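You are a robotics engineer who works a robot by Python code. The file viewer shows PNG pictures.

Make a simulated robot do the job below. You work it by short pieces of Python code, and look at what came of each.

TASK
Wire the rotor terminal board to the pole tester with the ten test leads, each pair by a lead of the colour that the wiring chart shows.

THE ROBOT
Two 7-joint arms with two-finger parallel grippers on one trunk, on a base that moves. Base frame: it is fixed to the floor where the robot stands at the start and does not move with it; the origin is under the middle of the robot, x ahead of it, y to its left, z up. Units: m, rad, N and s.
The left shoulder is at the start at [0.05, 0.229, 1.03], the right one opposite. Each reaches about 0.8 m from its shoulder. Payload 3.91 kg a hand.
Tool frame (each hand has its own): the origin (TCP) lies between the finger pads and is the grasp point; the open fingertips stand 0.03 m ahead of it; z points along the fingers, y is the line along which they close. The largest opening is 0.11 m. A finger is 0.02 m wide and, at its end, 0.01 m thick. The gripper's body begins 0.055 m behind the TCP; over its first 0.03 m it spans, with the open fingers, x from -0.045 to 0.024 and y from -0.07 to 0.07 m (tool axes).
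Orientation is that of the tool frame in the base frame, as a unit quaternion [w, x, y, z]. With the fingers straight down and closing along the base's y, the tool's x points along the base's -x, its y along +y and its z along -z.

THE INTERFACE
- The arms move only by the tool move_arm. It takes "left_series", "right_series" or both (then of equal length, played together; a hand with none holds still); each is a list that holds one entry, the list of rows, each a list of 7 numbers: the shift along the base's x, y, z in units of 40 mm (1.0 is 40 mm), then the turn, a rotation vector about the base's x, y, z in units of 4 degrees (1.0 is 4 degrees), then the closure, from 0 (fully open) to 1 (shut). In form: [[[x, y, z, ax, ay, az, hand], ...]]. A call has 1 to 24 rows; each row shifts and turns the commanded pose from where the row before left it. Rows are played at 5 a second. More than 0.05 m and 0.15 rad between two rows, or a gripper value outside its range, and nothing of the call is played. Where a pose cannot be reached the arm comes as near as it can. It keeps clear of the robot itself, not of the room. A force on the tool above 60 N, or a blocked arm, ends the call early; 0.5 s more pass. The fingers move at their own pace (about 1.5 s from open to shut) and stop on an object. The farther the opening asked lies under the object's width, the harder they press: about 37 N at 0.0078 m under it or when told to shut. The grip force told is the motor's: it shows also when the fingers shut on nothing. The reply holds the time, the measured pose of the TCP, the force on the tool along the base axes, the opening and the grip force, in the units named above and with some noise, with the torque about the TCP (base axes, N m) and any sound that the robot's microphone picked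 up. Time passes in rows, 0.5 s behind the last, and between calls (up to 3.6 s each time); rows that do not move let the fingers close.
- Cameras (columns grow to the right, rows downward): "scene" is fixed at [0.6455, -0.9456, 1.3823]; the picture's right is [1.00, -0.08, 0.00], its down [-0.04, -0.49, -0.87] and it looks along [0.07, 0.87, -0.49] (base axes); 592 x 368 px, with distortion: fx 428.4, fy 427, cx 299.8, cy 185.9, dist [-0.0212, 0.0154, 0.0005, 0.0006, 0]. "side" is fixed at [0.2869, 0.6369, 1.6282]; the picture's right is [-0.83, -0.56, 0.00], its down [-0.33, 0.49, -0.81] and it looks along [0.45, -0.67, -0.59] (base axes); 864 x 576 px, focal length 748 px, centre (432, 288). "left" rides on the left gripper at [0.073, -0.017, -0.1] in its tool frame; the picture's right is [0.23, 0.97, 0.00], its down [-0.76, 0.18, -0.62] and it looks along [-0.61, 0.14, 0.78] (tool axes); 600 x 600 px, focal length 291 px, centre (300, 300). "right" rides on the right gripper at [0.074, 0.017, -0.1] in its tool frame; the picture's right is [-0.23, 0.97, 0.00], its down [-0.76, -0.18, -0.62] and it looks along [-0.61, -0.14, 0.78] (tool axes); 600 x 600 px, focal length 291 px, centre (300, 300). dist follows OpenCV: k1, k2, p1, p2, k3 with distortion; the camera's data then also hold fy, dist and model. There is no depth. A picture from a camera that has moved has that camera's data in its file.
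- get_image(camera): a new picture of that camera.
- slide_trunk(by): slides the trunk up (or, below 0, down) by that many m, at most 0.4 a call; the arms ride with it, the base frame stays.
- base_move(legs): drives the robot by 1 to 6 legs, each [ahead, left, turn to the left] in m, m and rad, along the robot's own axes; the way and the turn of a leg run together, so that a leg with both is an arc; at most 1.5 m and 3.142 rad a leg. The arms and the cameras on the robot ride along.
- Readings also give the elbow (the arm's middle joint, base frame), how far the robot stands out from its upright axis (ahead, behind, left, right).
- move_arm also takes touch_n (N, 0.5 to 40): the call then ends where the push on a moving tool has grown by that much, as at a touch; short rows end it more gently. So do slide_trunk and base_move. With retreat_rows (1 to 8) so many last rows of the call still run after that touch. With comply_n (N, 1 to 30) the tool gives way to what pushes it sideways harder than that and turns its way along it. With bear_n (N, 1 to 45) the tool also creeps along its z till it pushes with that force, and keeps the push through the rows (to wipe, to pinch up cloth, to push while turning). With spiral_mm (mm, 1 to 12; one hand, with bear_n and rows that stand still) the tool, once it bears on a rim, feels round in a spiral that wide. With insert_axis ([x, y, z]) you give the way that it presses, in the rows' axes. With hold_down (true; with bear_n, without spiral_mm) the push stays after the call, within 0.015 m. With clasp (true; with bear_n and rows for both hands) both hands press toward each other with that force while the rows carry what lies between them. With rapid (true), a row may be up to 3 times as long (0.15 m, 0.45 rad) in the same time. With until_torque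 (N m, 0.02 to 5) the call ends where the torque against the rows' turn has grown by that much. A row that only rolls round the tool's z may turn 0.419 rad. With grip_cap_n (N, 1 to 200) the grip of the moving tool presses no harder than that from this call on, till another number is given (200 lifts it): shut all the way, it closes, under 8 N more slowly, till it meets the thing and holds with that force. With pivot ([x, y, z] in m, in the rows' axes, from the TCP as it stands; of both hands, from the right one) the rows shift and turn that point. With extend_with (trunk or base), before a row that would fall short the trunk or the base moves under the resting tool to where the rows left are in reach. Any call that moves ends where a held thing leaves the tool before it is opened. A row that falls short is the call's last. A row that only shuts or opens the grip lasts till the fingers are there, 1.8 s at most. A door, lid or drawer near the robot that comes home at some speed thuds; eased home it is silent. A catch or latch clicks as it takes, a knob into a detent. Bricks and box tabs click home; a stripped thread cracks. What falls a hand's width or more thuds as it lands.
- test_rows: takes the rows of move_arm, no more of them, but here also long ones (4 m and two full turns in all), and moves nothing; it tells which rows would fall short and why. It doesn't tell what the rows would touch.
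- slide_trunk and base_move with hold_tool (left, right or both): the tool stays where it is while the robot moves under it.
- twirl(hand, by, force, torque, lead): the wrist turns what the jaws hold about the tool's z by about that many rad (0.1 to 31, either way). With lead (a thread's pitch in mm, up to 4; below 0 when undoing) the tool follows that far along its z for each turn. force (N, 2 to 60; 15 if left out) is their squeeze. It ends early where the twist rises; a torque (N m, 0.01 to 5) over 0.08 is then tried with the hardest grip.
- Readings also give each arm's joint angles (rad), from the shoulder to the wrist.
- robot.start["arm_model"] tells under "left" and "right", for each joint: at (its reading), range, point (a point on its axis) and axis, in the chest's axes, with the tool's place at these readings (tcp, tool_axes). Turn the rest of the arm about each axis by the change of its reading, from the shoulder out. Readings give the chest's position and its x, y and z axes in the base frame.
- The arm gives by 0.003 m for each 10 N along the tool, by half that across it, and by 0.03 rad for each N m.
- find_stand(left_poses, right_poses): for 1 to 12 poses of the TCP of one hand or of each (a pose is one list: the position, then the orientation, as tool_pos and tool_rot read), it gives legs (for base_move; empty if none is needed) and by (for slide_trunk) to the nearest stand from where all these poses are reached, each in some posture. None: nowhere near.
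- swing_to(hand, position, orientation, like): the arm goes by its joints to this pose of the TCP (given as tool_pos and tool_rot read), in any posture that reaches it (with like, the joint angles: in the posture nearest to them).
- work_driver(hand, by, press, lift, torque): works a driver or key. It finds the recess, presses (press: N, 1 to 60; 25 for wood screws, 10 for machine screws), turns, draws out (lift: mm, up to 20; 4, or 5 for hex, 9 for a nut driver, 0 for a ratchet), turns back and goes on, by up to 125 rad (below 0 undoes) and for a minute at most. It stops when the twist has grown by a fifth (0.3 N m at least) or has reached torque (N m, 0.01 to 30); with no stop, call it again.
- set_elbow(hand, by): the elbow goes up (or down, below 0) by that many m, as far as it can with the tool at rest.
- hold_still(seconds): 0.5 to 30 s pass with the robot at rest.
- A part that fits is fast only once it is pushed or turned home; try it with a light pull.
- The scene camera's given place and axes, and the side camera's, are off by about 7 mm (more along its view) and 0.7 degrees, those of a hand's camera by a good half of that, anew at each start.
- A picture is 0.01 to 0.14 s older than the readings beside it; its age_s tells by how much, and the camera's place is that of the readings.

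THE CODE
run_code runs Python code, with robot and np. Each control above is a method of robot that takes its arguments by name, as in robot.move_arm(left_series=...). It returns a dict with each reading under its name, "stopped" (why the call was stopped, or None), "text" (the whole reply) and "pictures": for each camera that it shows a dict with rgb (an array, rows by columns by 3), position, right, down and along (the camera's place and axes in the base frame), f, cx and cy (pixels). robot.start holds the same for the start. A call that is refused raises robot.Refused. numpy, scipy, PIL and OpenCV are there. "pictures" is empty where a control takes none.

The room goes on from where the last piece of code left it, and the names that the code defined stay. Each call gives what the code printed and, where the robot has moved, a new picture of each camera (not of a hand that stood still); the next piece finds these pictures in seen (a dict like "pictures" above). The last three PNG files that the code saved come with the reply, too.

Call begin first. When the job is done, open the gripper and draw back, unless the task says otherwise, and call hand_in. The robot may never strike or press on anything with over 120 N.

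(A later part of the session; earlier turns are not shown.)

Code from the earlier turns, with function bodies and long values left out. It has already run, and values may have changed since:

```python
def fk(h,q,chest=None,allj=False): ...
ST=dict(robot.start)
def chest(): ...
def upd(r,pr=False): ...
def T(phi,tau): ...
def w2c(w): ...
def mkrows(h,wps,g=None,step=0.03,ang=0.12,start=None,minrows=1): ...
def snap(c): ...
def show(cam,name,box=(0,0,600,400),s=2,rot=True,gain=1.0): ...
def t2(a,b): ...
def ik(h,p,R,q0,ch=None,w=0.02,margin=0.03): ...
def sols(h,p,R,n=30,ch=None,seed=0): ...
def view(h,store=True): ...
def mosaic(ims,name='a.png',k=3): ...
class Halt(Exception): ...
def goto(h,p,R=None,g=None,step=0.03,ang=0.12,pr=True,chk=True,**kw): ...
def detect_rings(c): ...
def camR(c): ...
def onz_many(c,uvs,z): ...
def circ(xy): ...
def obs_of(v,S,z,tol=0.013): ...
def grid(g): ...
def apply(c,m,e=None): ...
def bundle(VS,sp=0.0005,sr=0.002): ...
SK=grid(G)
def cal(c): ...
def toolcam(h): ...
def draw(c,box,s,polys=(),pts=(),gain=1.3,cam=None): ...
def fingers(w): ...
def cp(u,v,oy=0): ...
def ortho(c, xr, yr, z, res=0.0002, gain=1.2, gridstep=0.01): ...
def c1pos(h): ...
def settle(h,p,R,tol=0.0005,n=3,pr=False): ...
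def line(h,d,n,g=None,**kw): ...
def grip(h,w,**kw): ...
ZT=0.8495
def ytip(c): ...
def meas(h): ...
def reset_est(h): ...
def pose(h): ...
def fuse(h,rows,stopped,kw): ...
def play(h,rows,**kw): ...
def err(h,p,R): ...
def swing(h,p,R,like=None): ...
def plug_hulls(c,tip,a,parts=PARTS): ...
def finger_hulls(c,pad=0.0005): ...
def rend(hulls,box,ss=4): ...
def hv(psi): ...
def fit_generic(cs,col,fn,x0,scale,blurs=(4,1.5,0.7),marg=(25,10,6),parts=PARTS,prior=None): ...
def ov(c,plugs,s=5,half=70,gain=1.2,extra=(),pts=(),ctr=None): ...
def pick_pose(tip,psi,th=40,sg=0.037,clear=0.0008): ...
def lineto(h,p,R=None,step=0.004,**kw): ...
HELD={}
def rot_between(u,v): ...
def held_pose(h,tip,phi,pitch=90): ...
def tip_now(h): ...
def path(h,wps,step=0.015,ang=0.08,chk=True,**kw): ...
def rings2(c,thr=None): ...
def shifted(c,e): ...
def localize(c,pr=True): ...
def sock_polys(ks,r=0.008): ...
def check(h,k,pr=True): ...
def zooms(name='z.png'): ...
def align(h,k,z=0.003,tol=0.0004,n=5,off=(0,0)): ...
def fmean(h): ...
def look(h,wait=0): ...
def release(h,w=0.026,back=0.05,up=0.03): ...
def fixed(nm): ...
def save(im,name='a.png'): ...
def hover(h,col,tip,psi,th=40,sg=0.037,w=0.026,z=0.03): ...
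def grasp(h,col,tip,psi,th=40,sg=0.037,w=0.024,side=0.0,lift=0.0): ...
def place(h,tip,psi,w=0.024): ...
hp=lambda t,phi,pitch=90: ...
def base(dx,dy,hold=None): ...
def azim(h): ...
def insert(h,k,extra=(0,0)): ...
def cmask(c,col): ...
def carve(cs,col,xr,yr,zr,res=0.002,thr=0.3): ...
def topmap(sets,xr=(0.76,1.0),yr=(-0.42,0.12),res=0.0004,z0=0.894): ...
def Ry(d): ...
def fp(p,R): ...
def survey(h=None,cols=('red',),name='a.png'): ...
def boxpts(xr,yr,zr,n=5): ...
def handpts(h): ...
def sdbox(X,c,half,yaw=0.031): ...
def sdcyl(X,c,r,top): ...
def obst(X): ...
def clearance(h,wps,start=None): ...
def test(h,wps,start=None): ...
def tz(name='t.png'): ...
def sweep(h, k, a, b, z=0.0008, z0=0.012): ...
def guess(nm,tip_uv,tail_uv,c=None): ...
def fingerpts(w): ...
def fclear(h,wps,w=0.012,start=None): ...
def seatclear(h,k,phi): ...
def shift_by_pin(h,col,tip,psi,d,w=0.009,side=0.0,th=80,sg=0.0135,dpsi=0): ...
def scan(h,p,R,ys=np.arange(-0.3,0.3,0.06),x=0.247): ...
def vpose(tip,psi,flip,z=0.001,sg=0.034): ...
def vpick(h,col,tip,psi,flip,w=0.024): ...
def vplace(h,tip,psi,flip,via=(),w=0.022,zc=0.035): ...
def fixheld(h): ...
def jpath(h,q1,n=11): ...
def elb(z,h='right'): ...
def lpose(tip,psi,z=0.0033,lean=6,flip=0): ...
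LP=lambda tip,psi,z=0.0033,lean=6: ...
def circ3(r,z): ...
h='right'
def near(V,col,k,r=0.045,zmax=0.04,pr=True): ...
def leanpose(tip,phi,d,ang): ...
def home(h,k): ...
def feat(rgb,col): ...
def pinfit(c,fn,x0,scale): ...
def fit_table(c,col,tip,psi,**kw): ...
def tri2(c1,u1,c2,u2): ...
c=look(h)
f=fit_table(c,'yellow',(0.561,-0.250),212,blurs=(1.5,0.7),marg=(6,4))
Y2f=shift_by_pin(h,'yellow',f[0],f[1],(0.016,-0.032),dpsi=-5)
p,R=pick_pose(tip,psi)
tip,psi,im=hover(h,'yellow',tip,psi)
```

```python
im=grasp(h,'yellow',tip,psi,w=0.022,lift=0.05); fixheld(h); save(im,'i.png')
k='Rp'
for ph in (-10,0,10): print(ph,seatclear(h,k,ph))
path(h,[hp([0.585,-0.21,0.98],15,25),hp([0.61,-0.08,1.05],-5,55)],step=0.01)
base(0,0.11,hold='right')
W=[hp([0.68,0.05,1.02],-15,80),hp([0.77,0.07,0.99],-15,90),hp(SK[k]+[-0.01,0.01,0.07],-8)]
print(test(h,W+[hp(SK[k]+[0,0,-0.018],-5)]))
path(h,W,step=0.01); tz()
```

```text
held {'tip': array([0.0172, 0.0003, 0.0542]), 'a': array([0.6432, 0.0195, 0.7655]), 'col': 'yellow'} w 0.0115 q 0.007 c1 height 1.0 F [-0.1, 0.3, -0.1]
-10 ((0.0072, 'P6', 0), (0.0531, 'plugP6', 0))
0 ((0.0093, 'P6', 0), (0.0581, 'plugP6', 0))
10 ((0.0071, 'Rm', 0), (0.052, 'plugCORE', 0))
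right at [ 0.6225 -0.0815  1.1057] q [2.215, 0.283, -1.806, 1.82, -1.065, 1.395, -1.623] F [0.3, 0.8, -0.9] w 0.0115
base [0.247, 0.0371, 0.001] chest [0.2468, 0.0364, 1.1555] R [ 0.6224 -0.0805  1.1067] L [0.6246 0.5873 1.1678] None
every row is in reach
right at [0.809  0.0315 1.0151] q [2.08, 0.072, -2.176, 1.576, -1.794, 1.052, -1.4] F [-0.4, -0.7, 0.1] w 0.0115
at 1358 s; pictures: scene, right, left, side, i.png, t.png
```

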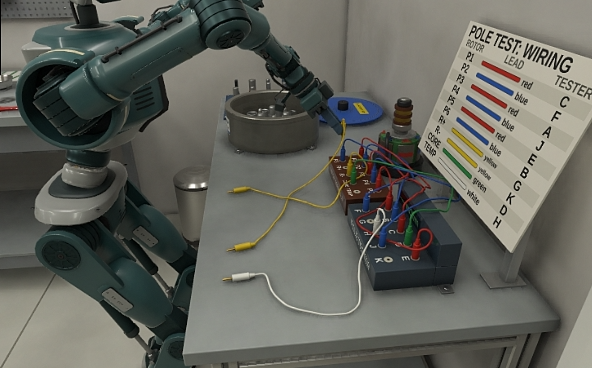

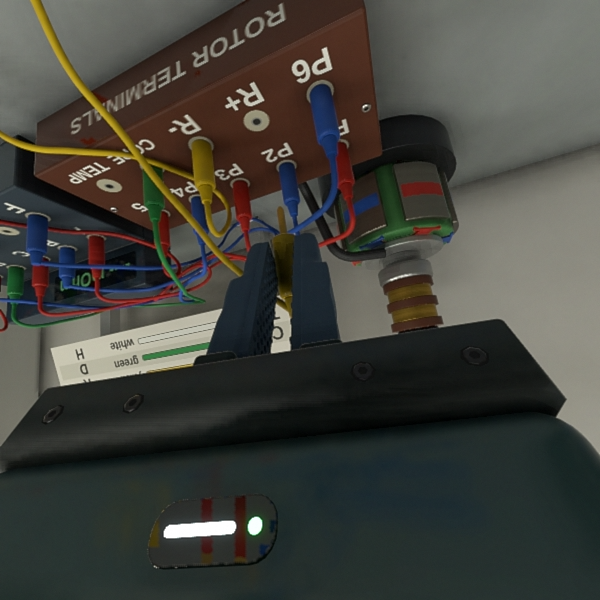

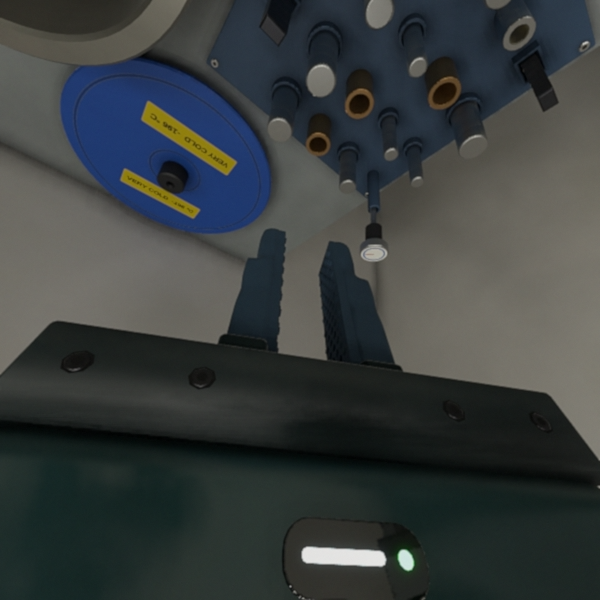

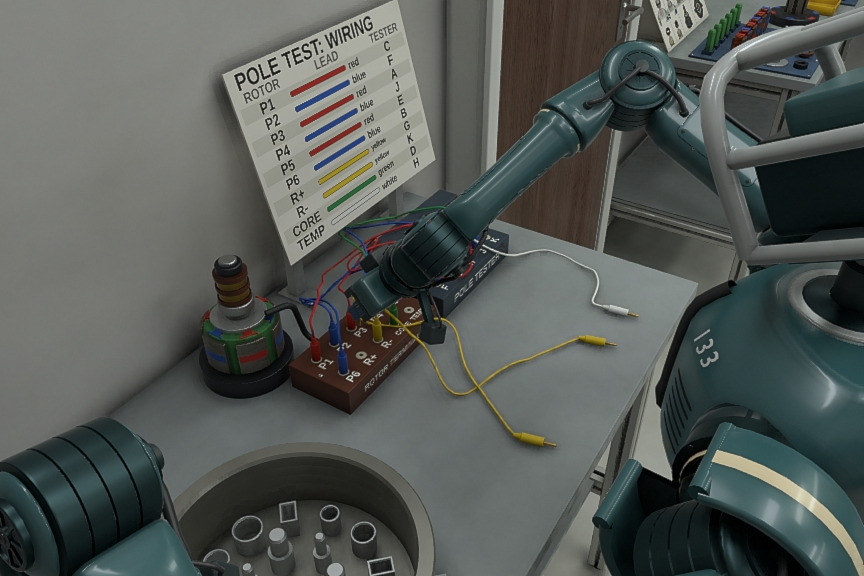

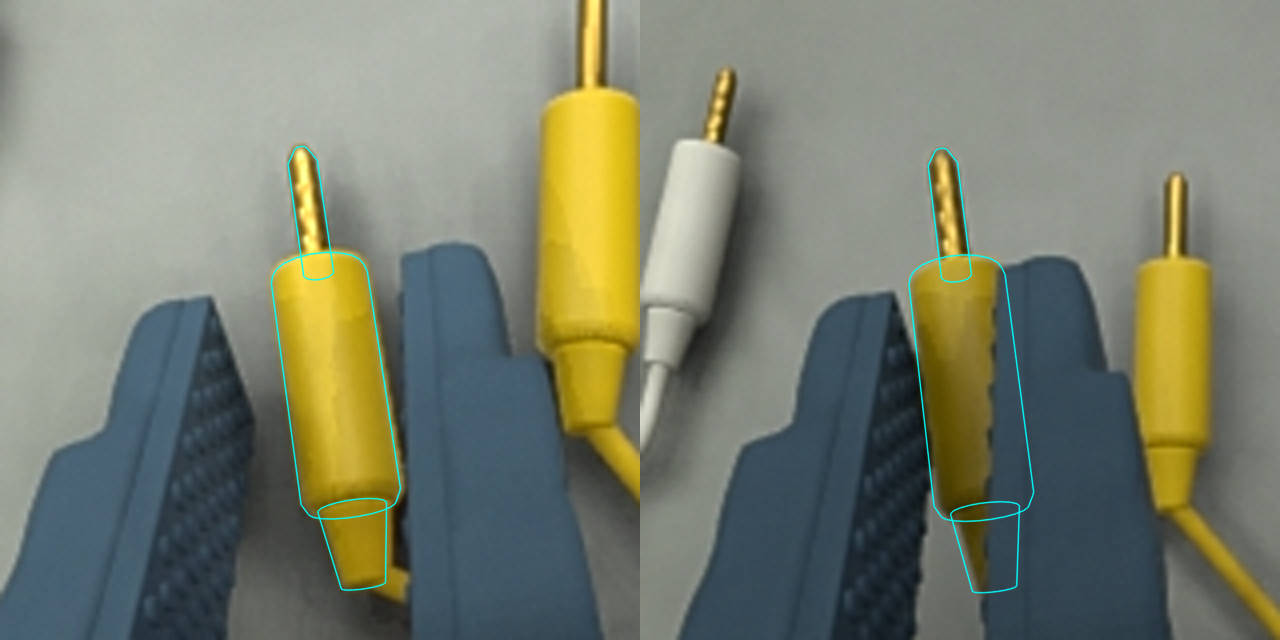

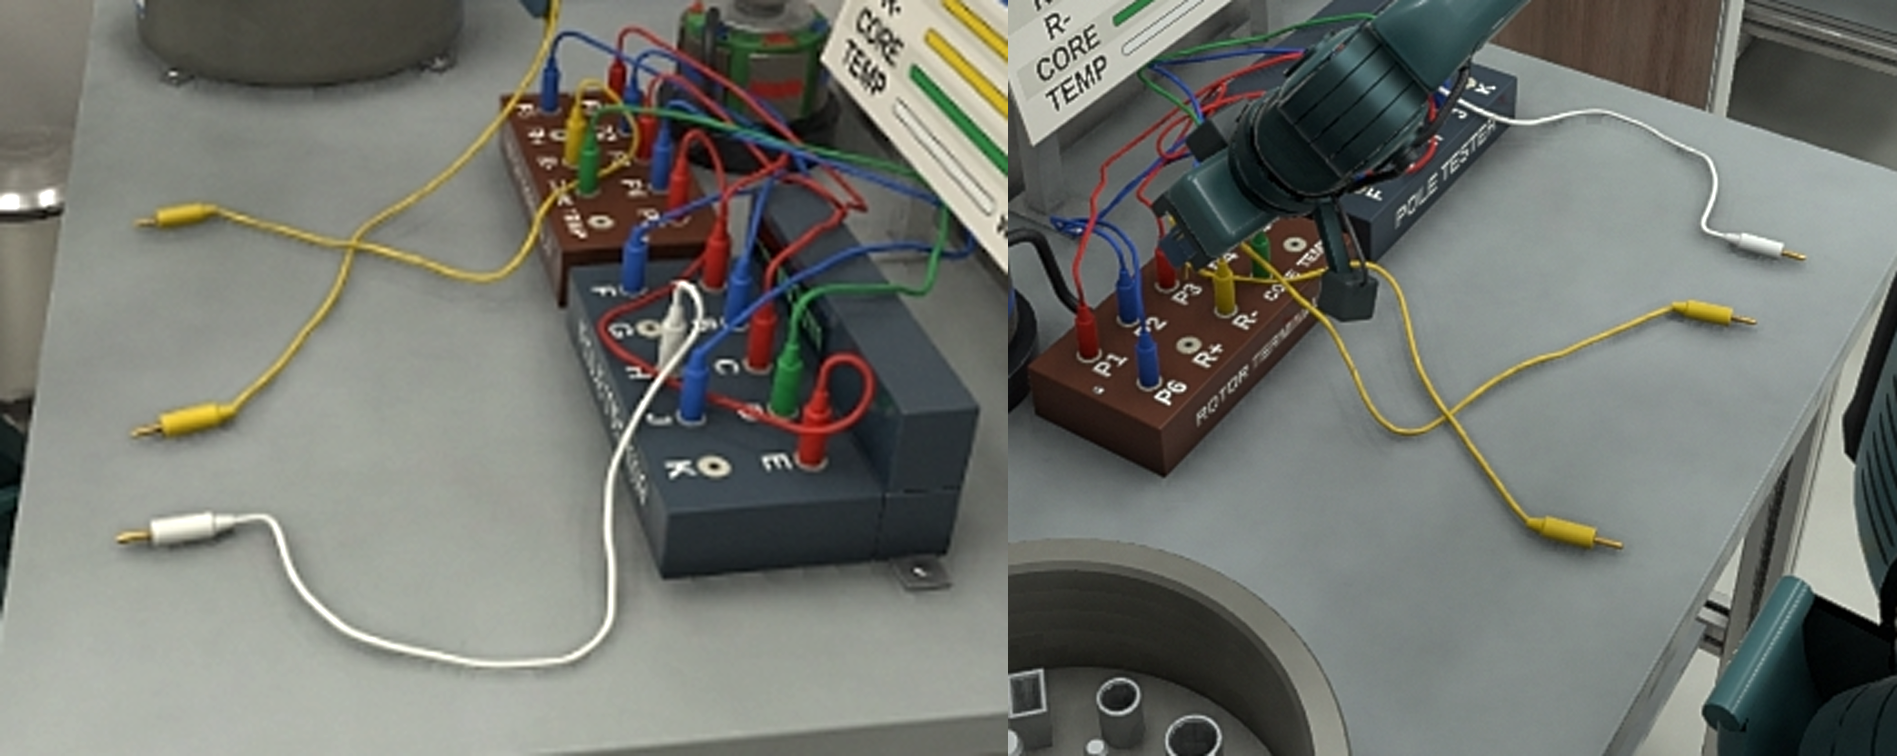

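```python
path(h,[hp(SK[k]+[0,0.002,0.045],0),hp(SK[k]+[0,0,0.010],0)],step=0.006,touch_n=4)
c,t,a,im=check(h,k); save(im,'i.png')
```

```text
right at [0.8193 0.0187 0.9561] q [1.955, 0.133, -2.218, 1.597, -1.984, 0.932, -1.428] F [0.1, -0.1, 0.0] w 0.0115
loc ['Rp', 'TEMP'] d mm [-0.1  0.7  0.4] deg [ 0.05  0.   -0.04] rms px 0.05
tip-socket mm [-0.3  1.1 10. ] axis [-0.     0.001 -1.   ] F [0.1, -0.1, 0.0] w 0.0115
at 1361 s; pictures: scene, right, side, i.png
```

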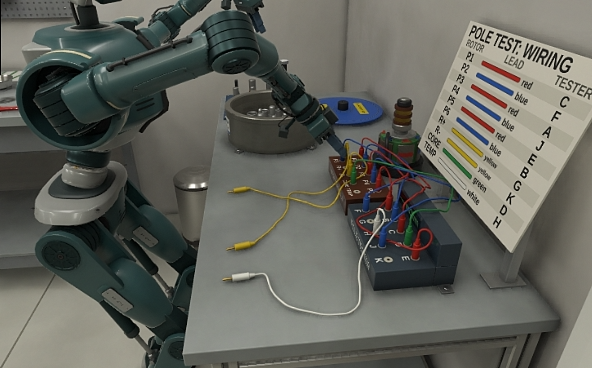

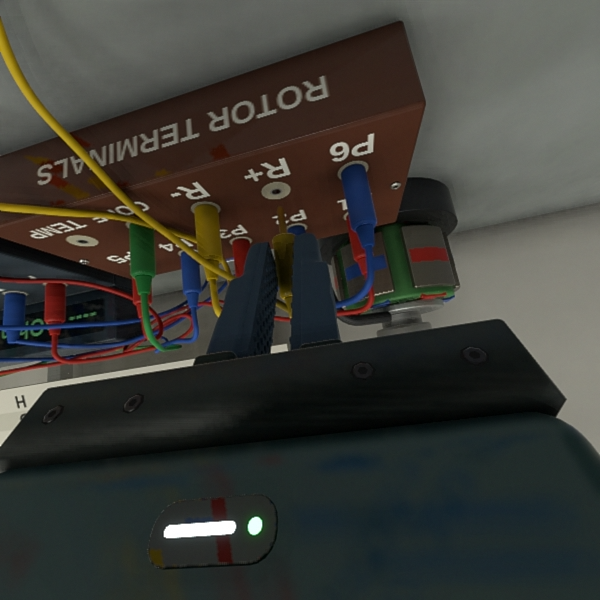

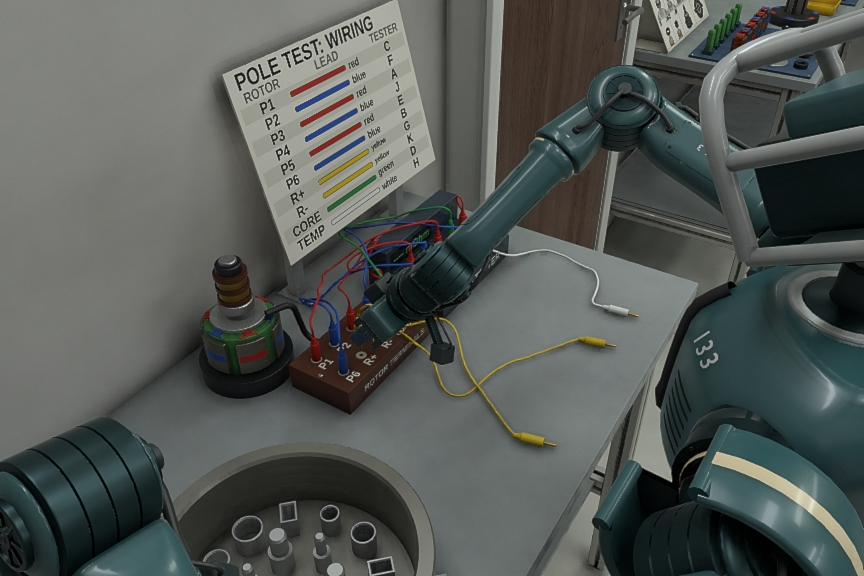

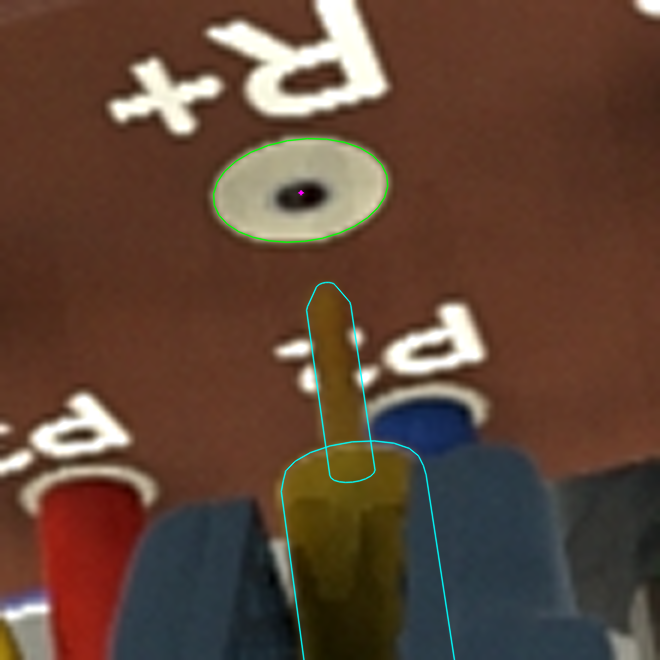

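```python
HELD[h]['tip']=HELD[h]['tip']-0.0003*HELD[h]['a']
insert(h,k); release(h,w=0.022,up=0.05)
path(h,[(np.array([0.70,-0.02,1.04]),T(-5,0))],step=0.025); tz()
```

```text
tip-target [-1.3  1.3  7.3]
  tip-target [ 0.1 -0.4 -0.1]
STOPPED: stopped in row 10 (right hand): the force on the tool changed by as much as was asked; the commanded pose now lies on the row's line, as far along as the tool got
  entry [ 1.2  0.1 -1.8] [-1.0, -0.3, 0.3]
Traceback (most recent call last):
  File "code157", line 2, in <module>
    insert(h,k); release(h,w=0.022,up=0.05)
    ~~~~~~^^^^^
  File "code38", line 12, in insert
    save(np.hstack([im1,im2]),'i.png'); line(h,[0,0,0.005],3); raise Halt('pin did not enter')
                                                               ^^^^^^^^^^^^^^^^^^^^^^^^^^^^^^^
Halt: pin did not enter
at 1365 s; pictures: scene, right, side, i.png
```

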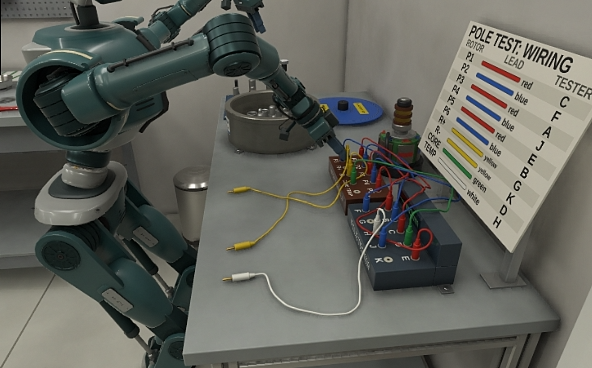

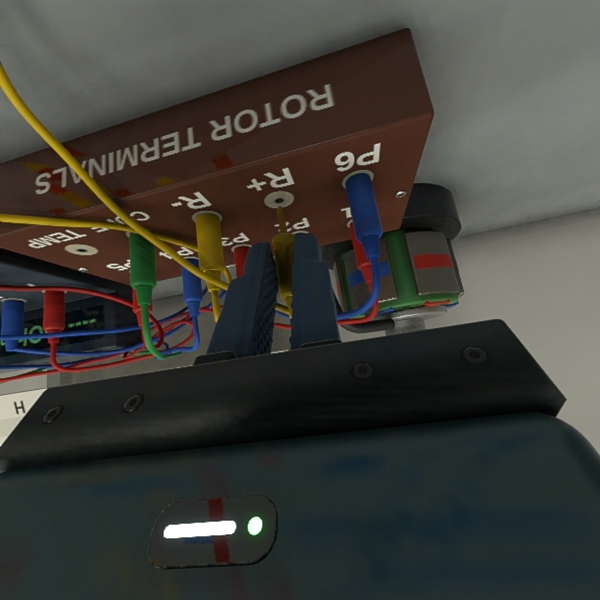

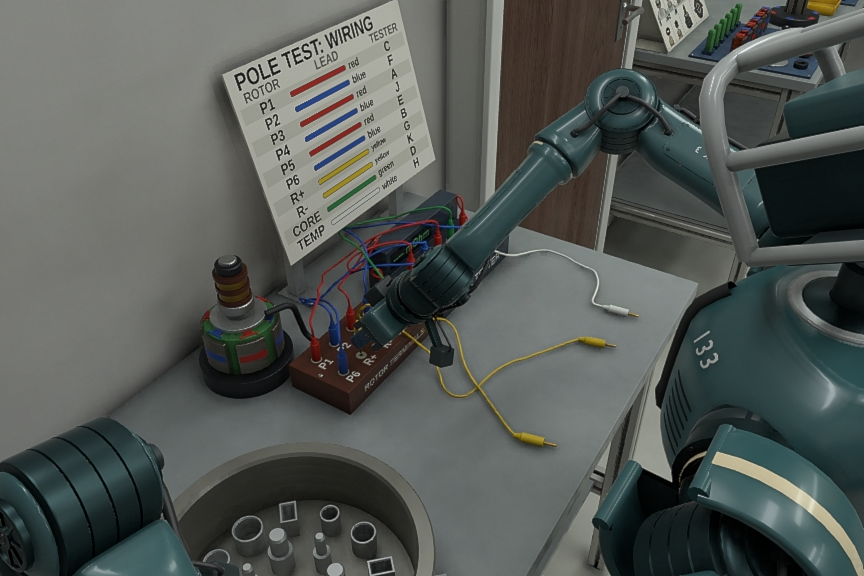

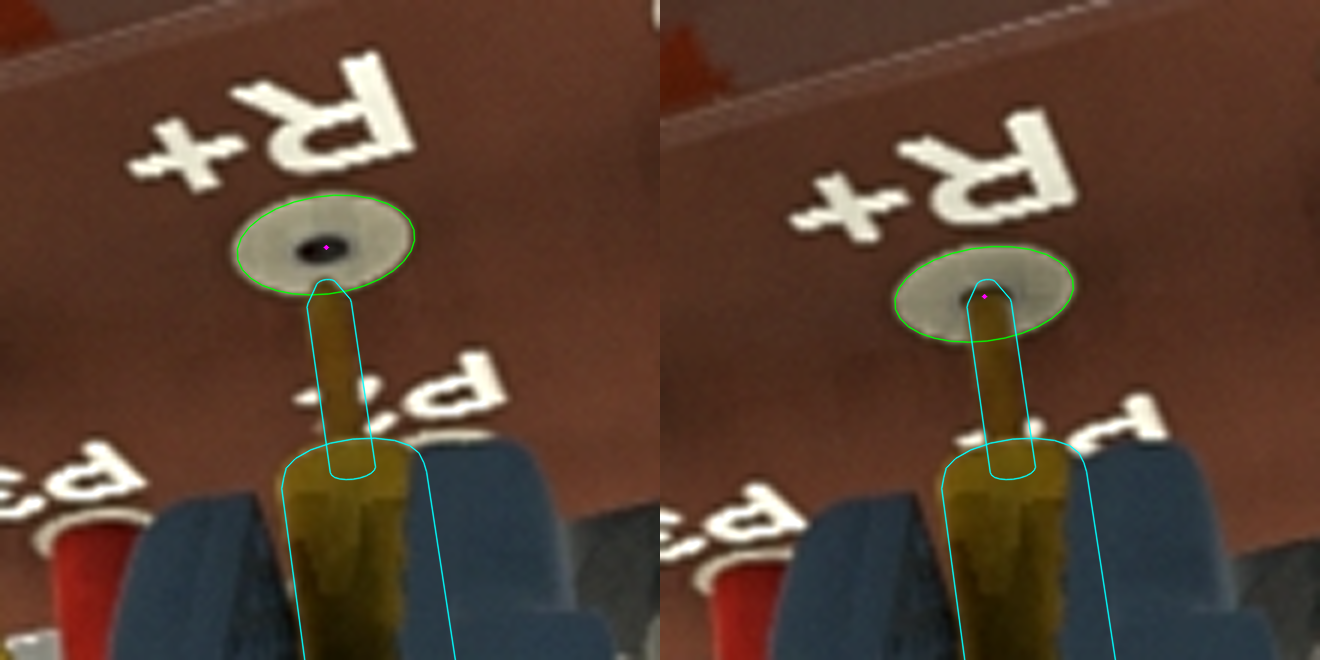

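```python
insert(h,k,extra=(-0.0005,-0.0002))
```

```text
tip-target [0.8 0.4 0.5]
  tip-target [0.8 0.3 0.5]
  tip-target [-0.8 -0.4 -0.3]
  tip-target [ 0.4  0.7 -0.3]
  tip-target [-0.3 -0.4 -0.3]
  entry [ 1.  -0.3 -4.9] [0.5, 1.3, 0.4]
   >> heard: snap
  end [  0.4   0.  -18. ] along/lat 0.4 0.0 F [-1.5  2.1 15.5] snap True steps 11
at 1376 s; pictures: scene, right, side, i.png
```

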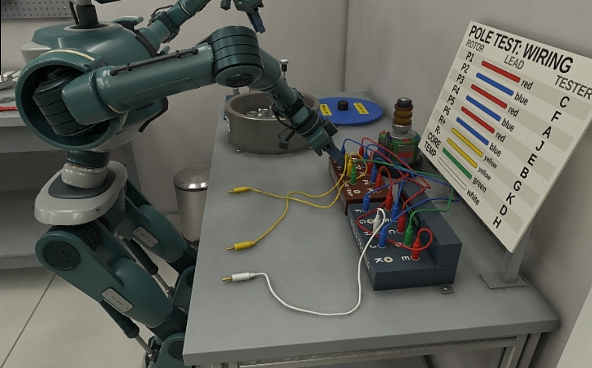

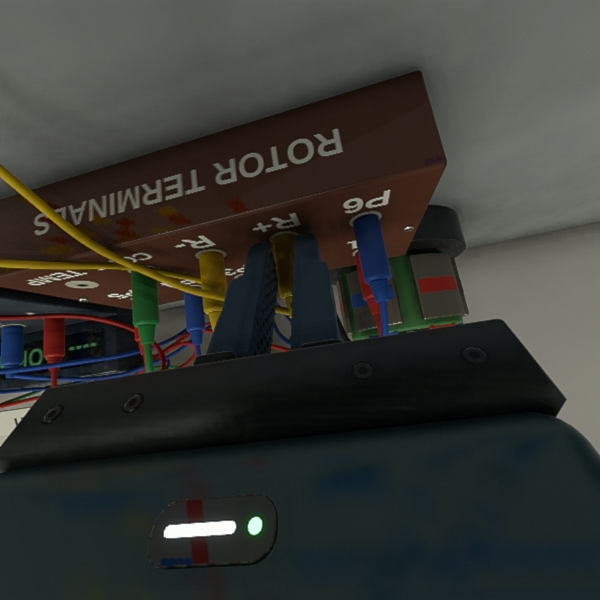

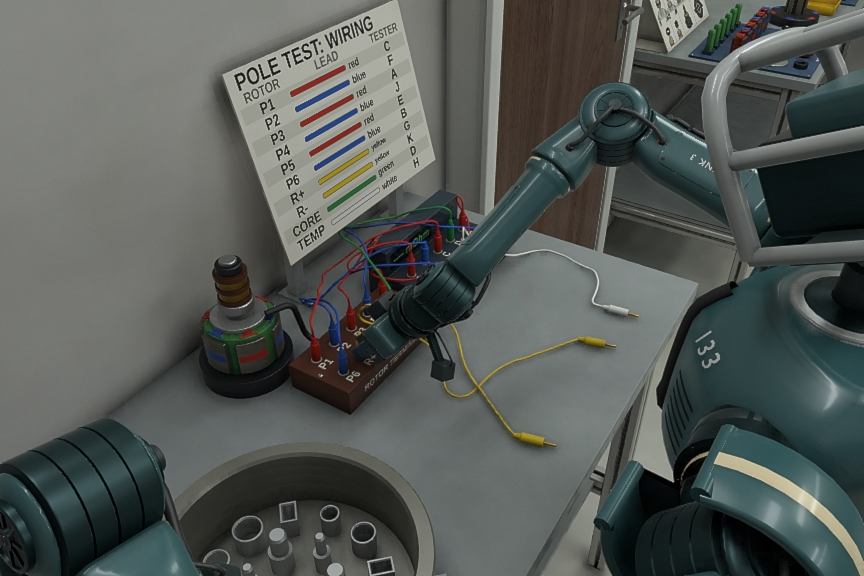

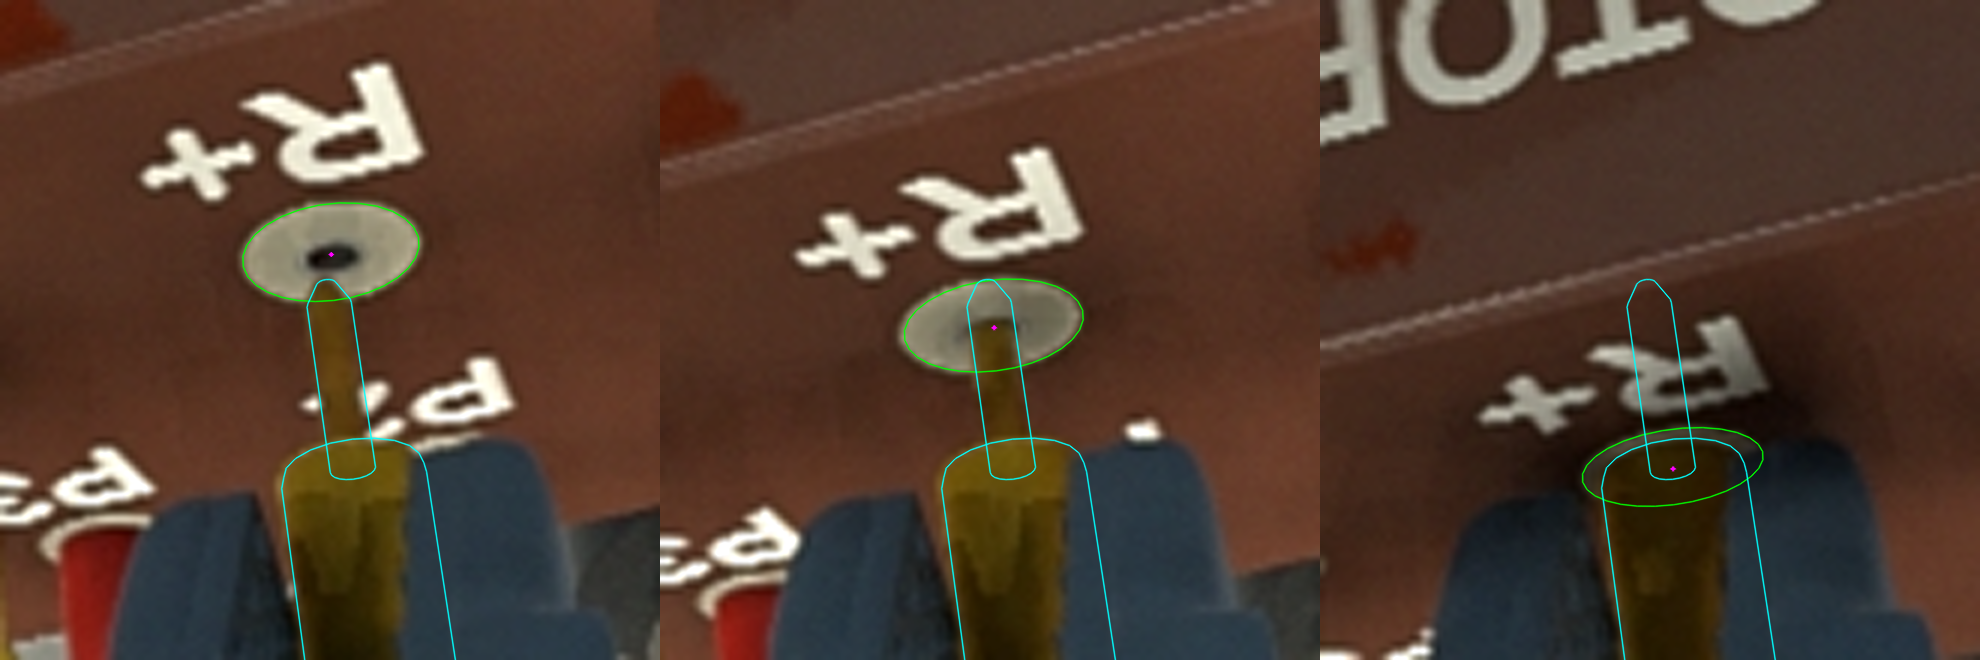

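```python
release(h,w=0.022,up=0.05)
path(h,[(np.array([0.80,-0.05,1.08]),T(-5,-12))],step=0.025); grip(h,0.11)
c=look(h,0.5); save(ortho(c,(0.52,0.88),(-0.29,0.06),ZT+0.003,0.0003,1.3,0.02),'a.png'); tz()
```

```text
unloaded [0.4, 1.5, 0.1]
right at [ 0.8005 -0.05    1.0799] q [1.906, 0.157, -1.869, 0.85, -1.014, 1.768, -2.386] F [0.2, -0.1, 0.3] w 0.0215
at 1386 s; pictures: scene, right, side, a.png, t.png
```

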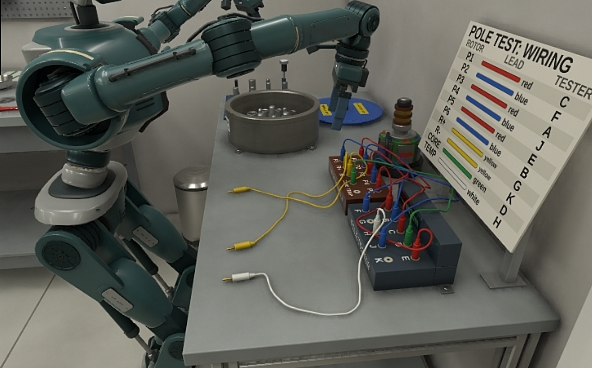

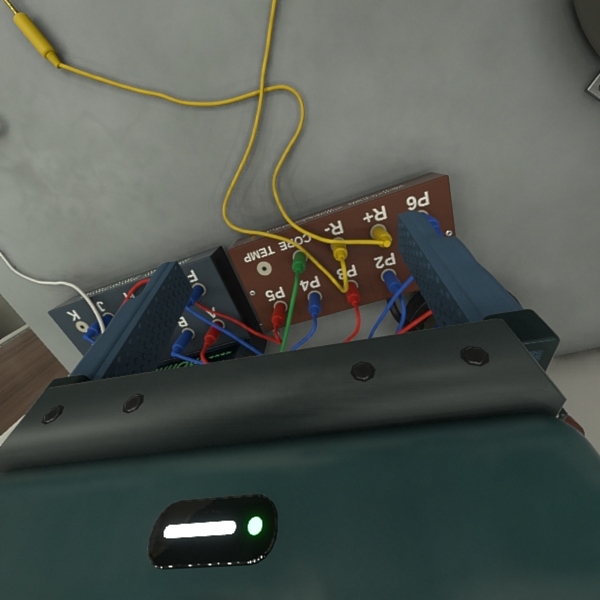

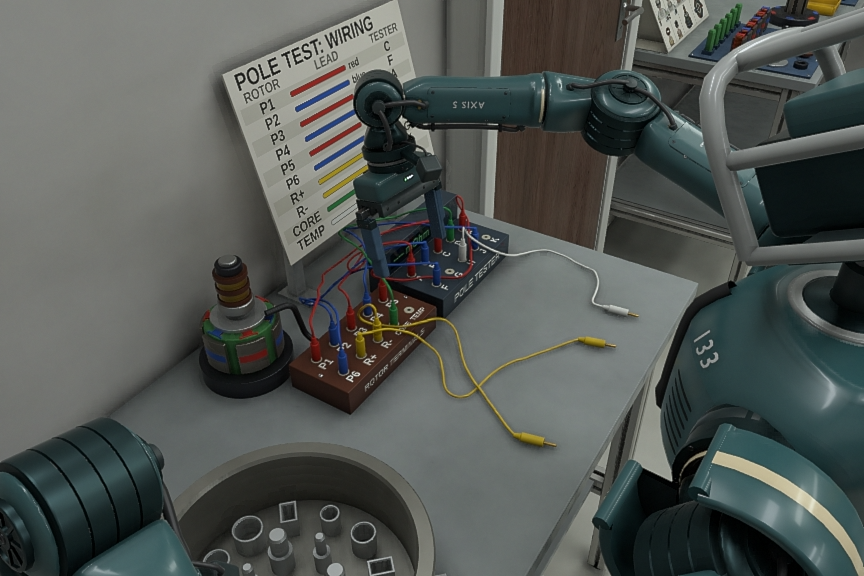

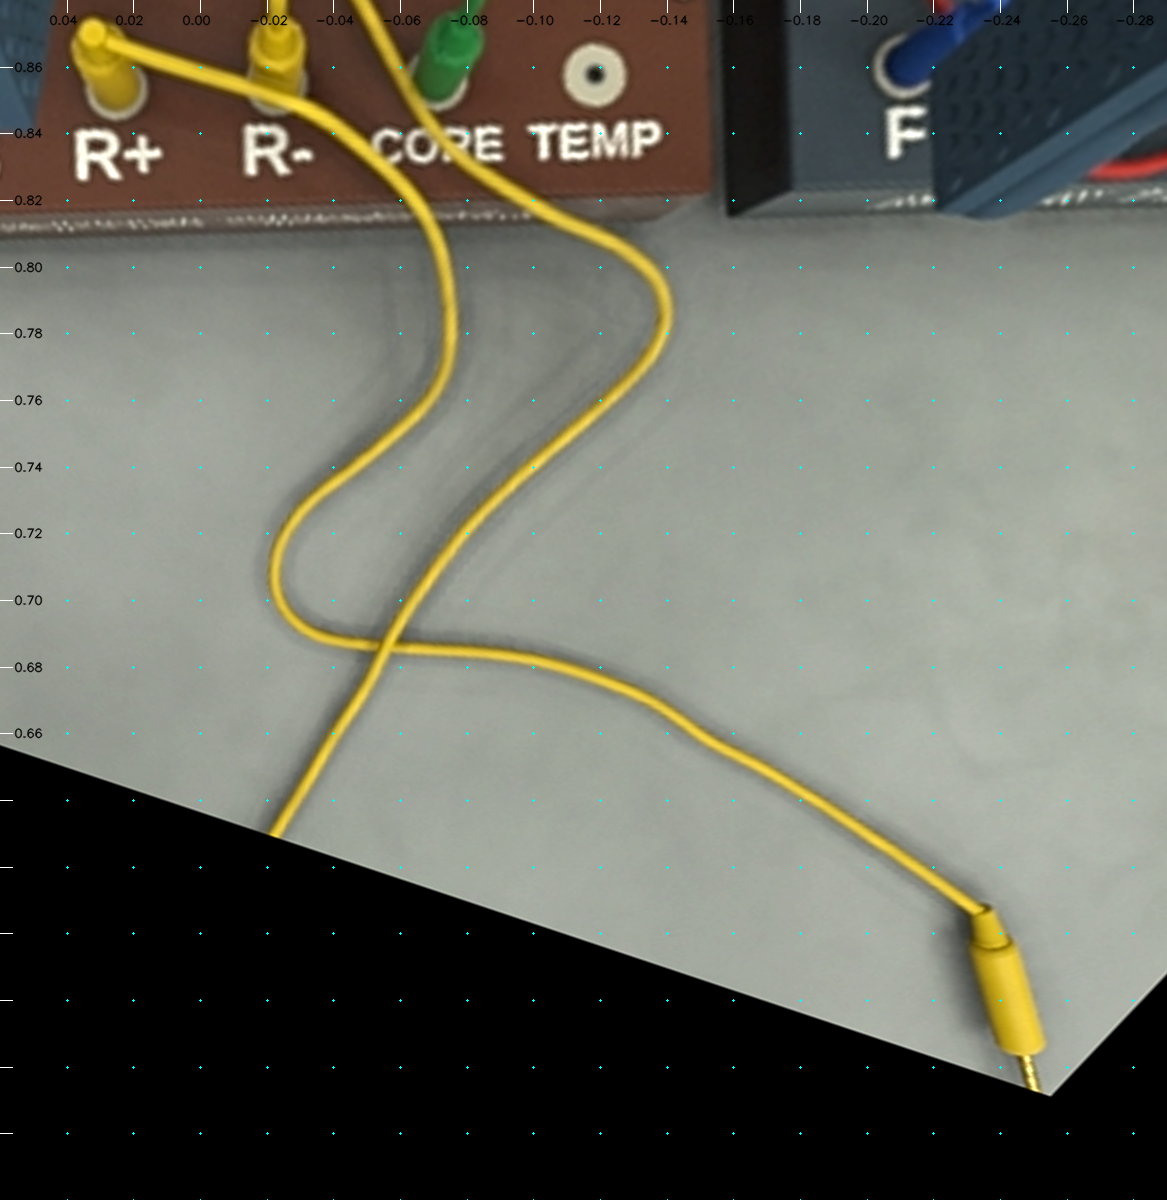

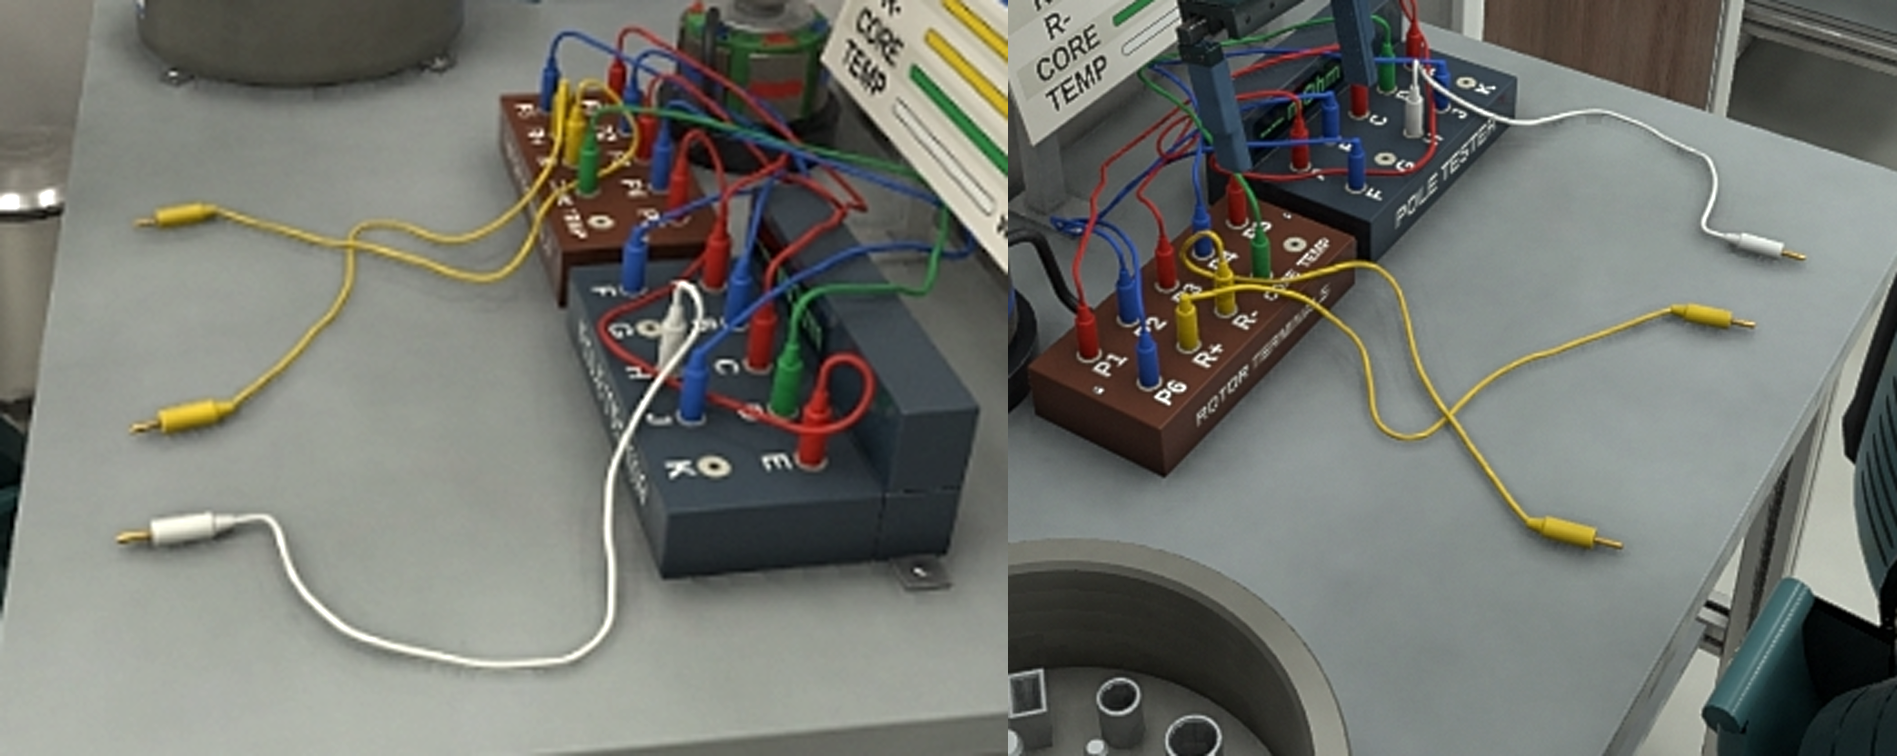

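```python
tip,psi=guess('side',(557,446),(515,435))
p,R=pick_pose(tip,psi); print(test(h,[(np.array([0.67,-0.01,1.02]),T(5,-30)),(p+[0,0,0.07],R),(p,R)]))
path(h,[(np.array([0.67,-0.01,1.02]),T(5,-30)),(p+[0,0,0.07],R)],step=0.025,ang=0.1); print(ST[h+'_elbow'])
tip,psi,im=hover(h,'yellow',tip,psi); save(im,'i.png'); print(ST[h+'_joint angles'],test(h,[pick_pose(tip,psi)]))
```

```text
guess [ 0.5343 -0.0155  0.8558] -166.00138163147685 0.05830863533301993
every row is in reach
right at [ 0.5855 -0.0029  0.9461] q [1.644, 0.164, -1.929, 1.401, -0.744, 1.791, -2.229] F [0.2, 0.2, 0.8] w 0.11
[0.6062, -0.2268, 1.1607]
plug [ 0.5356 -0.0188  0.8558] -164.9 q 0.04
[1.578, 0.14, -1.974, 1.351, -0.787, 1.742, -2.272] every row is in reach
at 1390 s; pictures: scene, right, side, i.png
```

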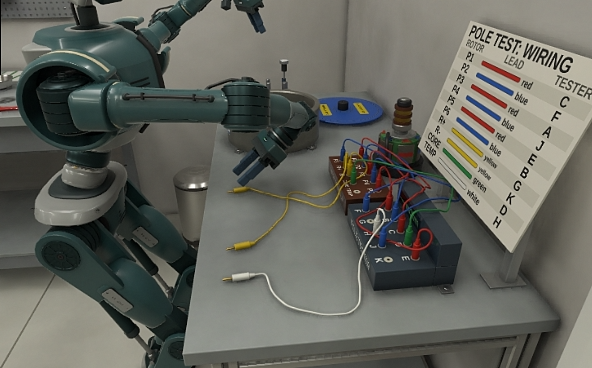

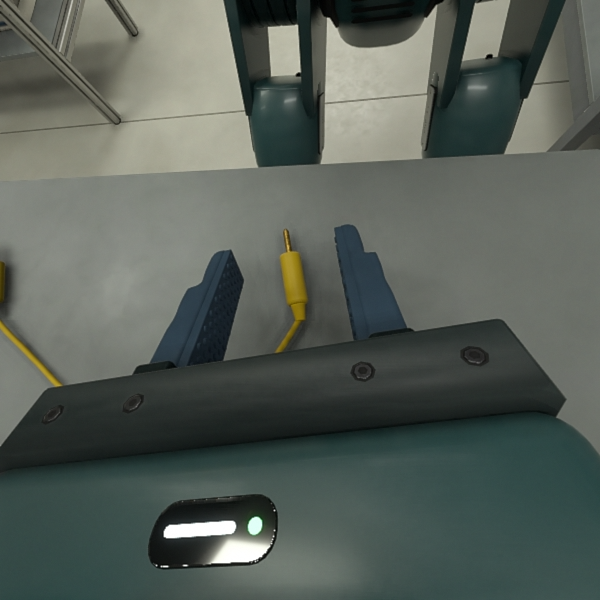

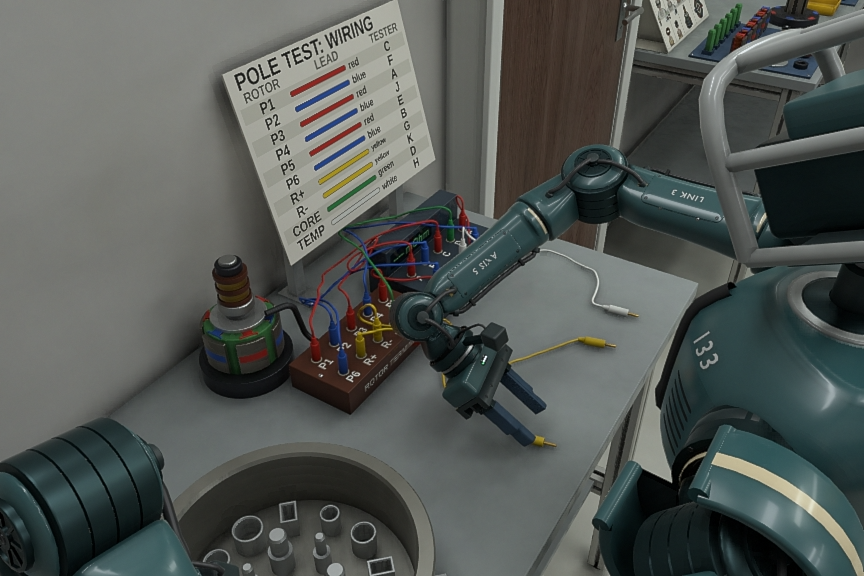

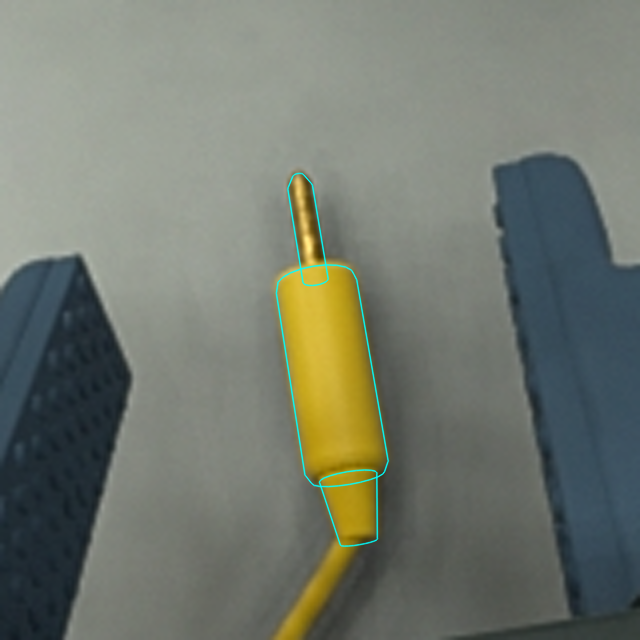

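```python
import inspect
print(tip, np.degrees(psi) if abs(psi)<7 else psi)
print(pose(h))
```

```text
[ 0.5356 -0.0188  0.8558] -164.89012902184857
(array([ 0.5867, -0.0024,  0.9073]), array([[-0.6229, -0.2424, -0.7438],
       [-0.1543,  0.9702, -0.1869],
       [ 0.7669, -0.0017, -0.6417]]))
at 1390 s; pictures: none, as the robot has not moved
```

```python
im=grasp(h,'yellow',tip,psi,lift=0.05); fixheld(h); k='K'; save(im)
print(HELD[h], azim(h))
```

```text
held {'tip': array([0.0178, 0.0001, 0.0549]), 'a': array([0.6422, 0.0154, 0.7664]), 'col': 'yellow'} w 0.0112 q 0.009 c1 height 1.0 F [0.5, -0.2, -0.2]
{'tip': array([0.0178, 0.0001, 0.0549]), 'a': array([0.6423, 0.    , 0.7665]), 'col': 'yellow'} -165.38833820293053
at 1397 s; pictures: scene, right, side, a.png
```

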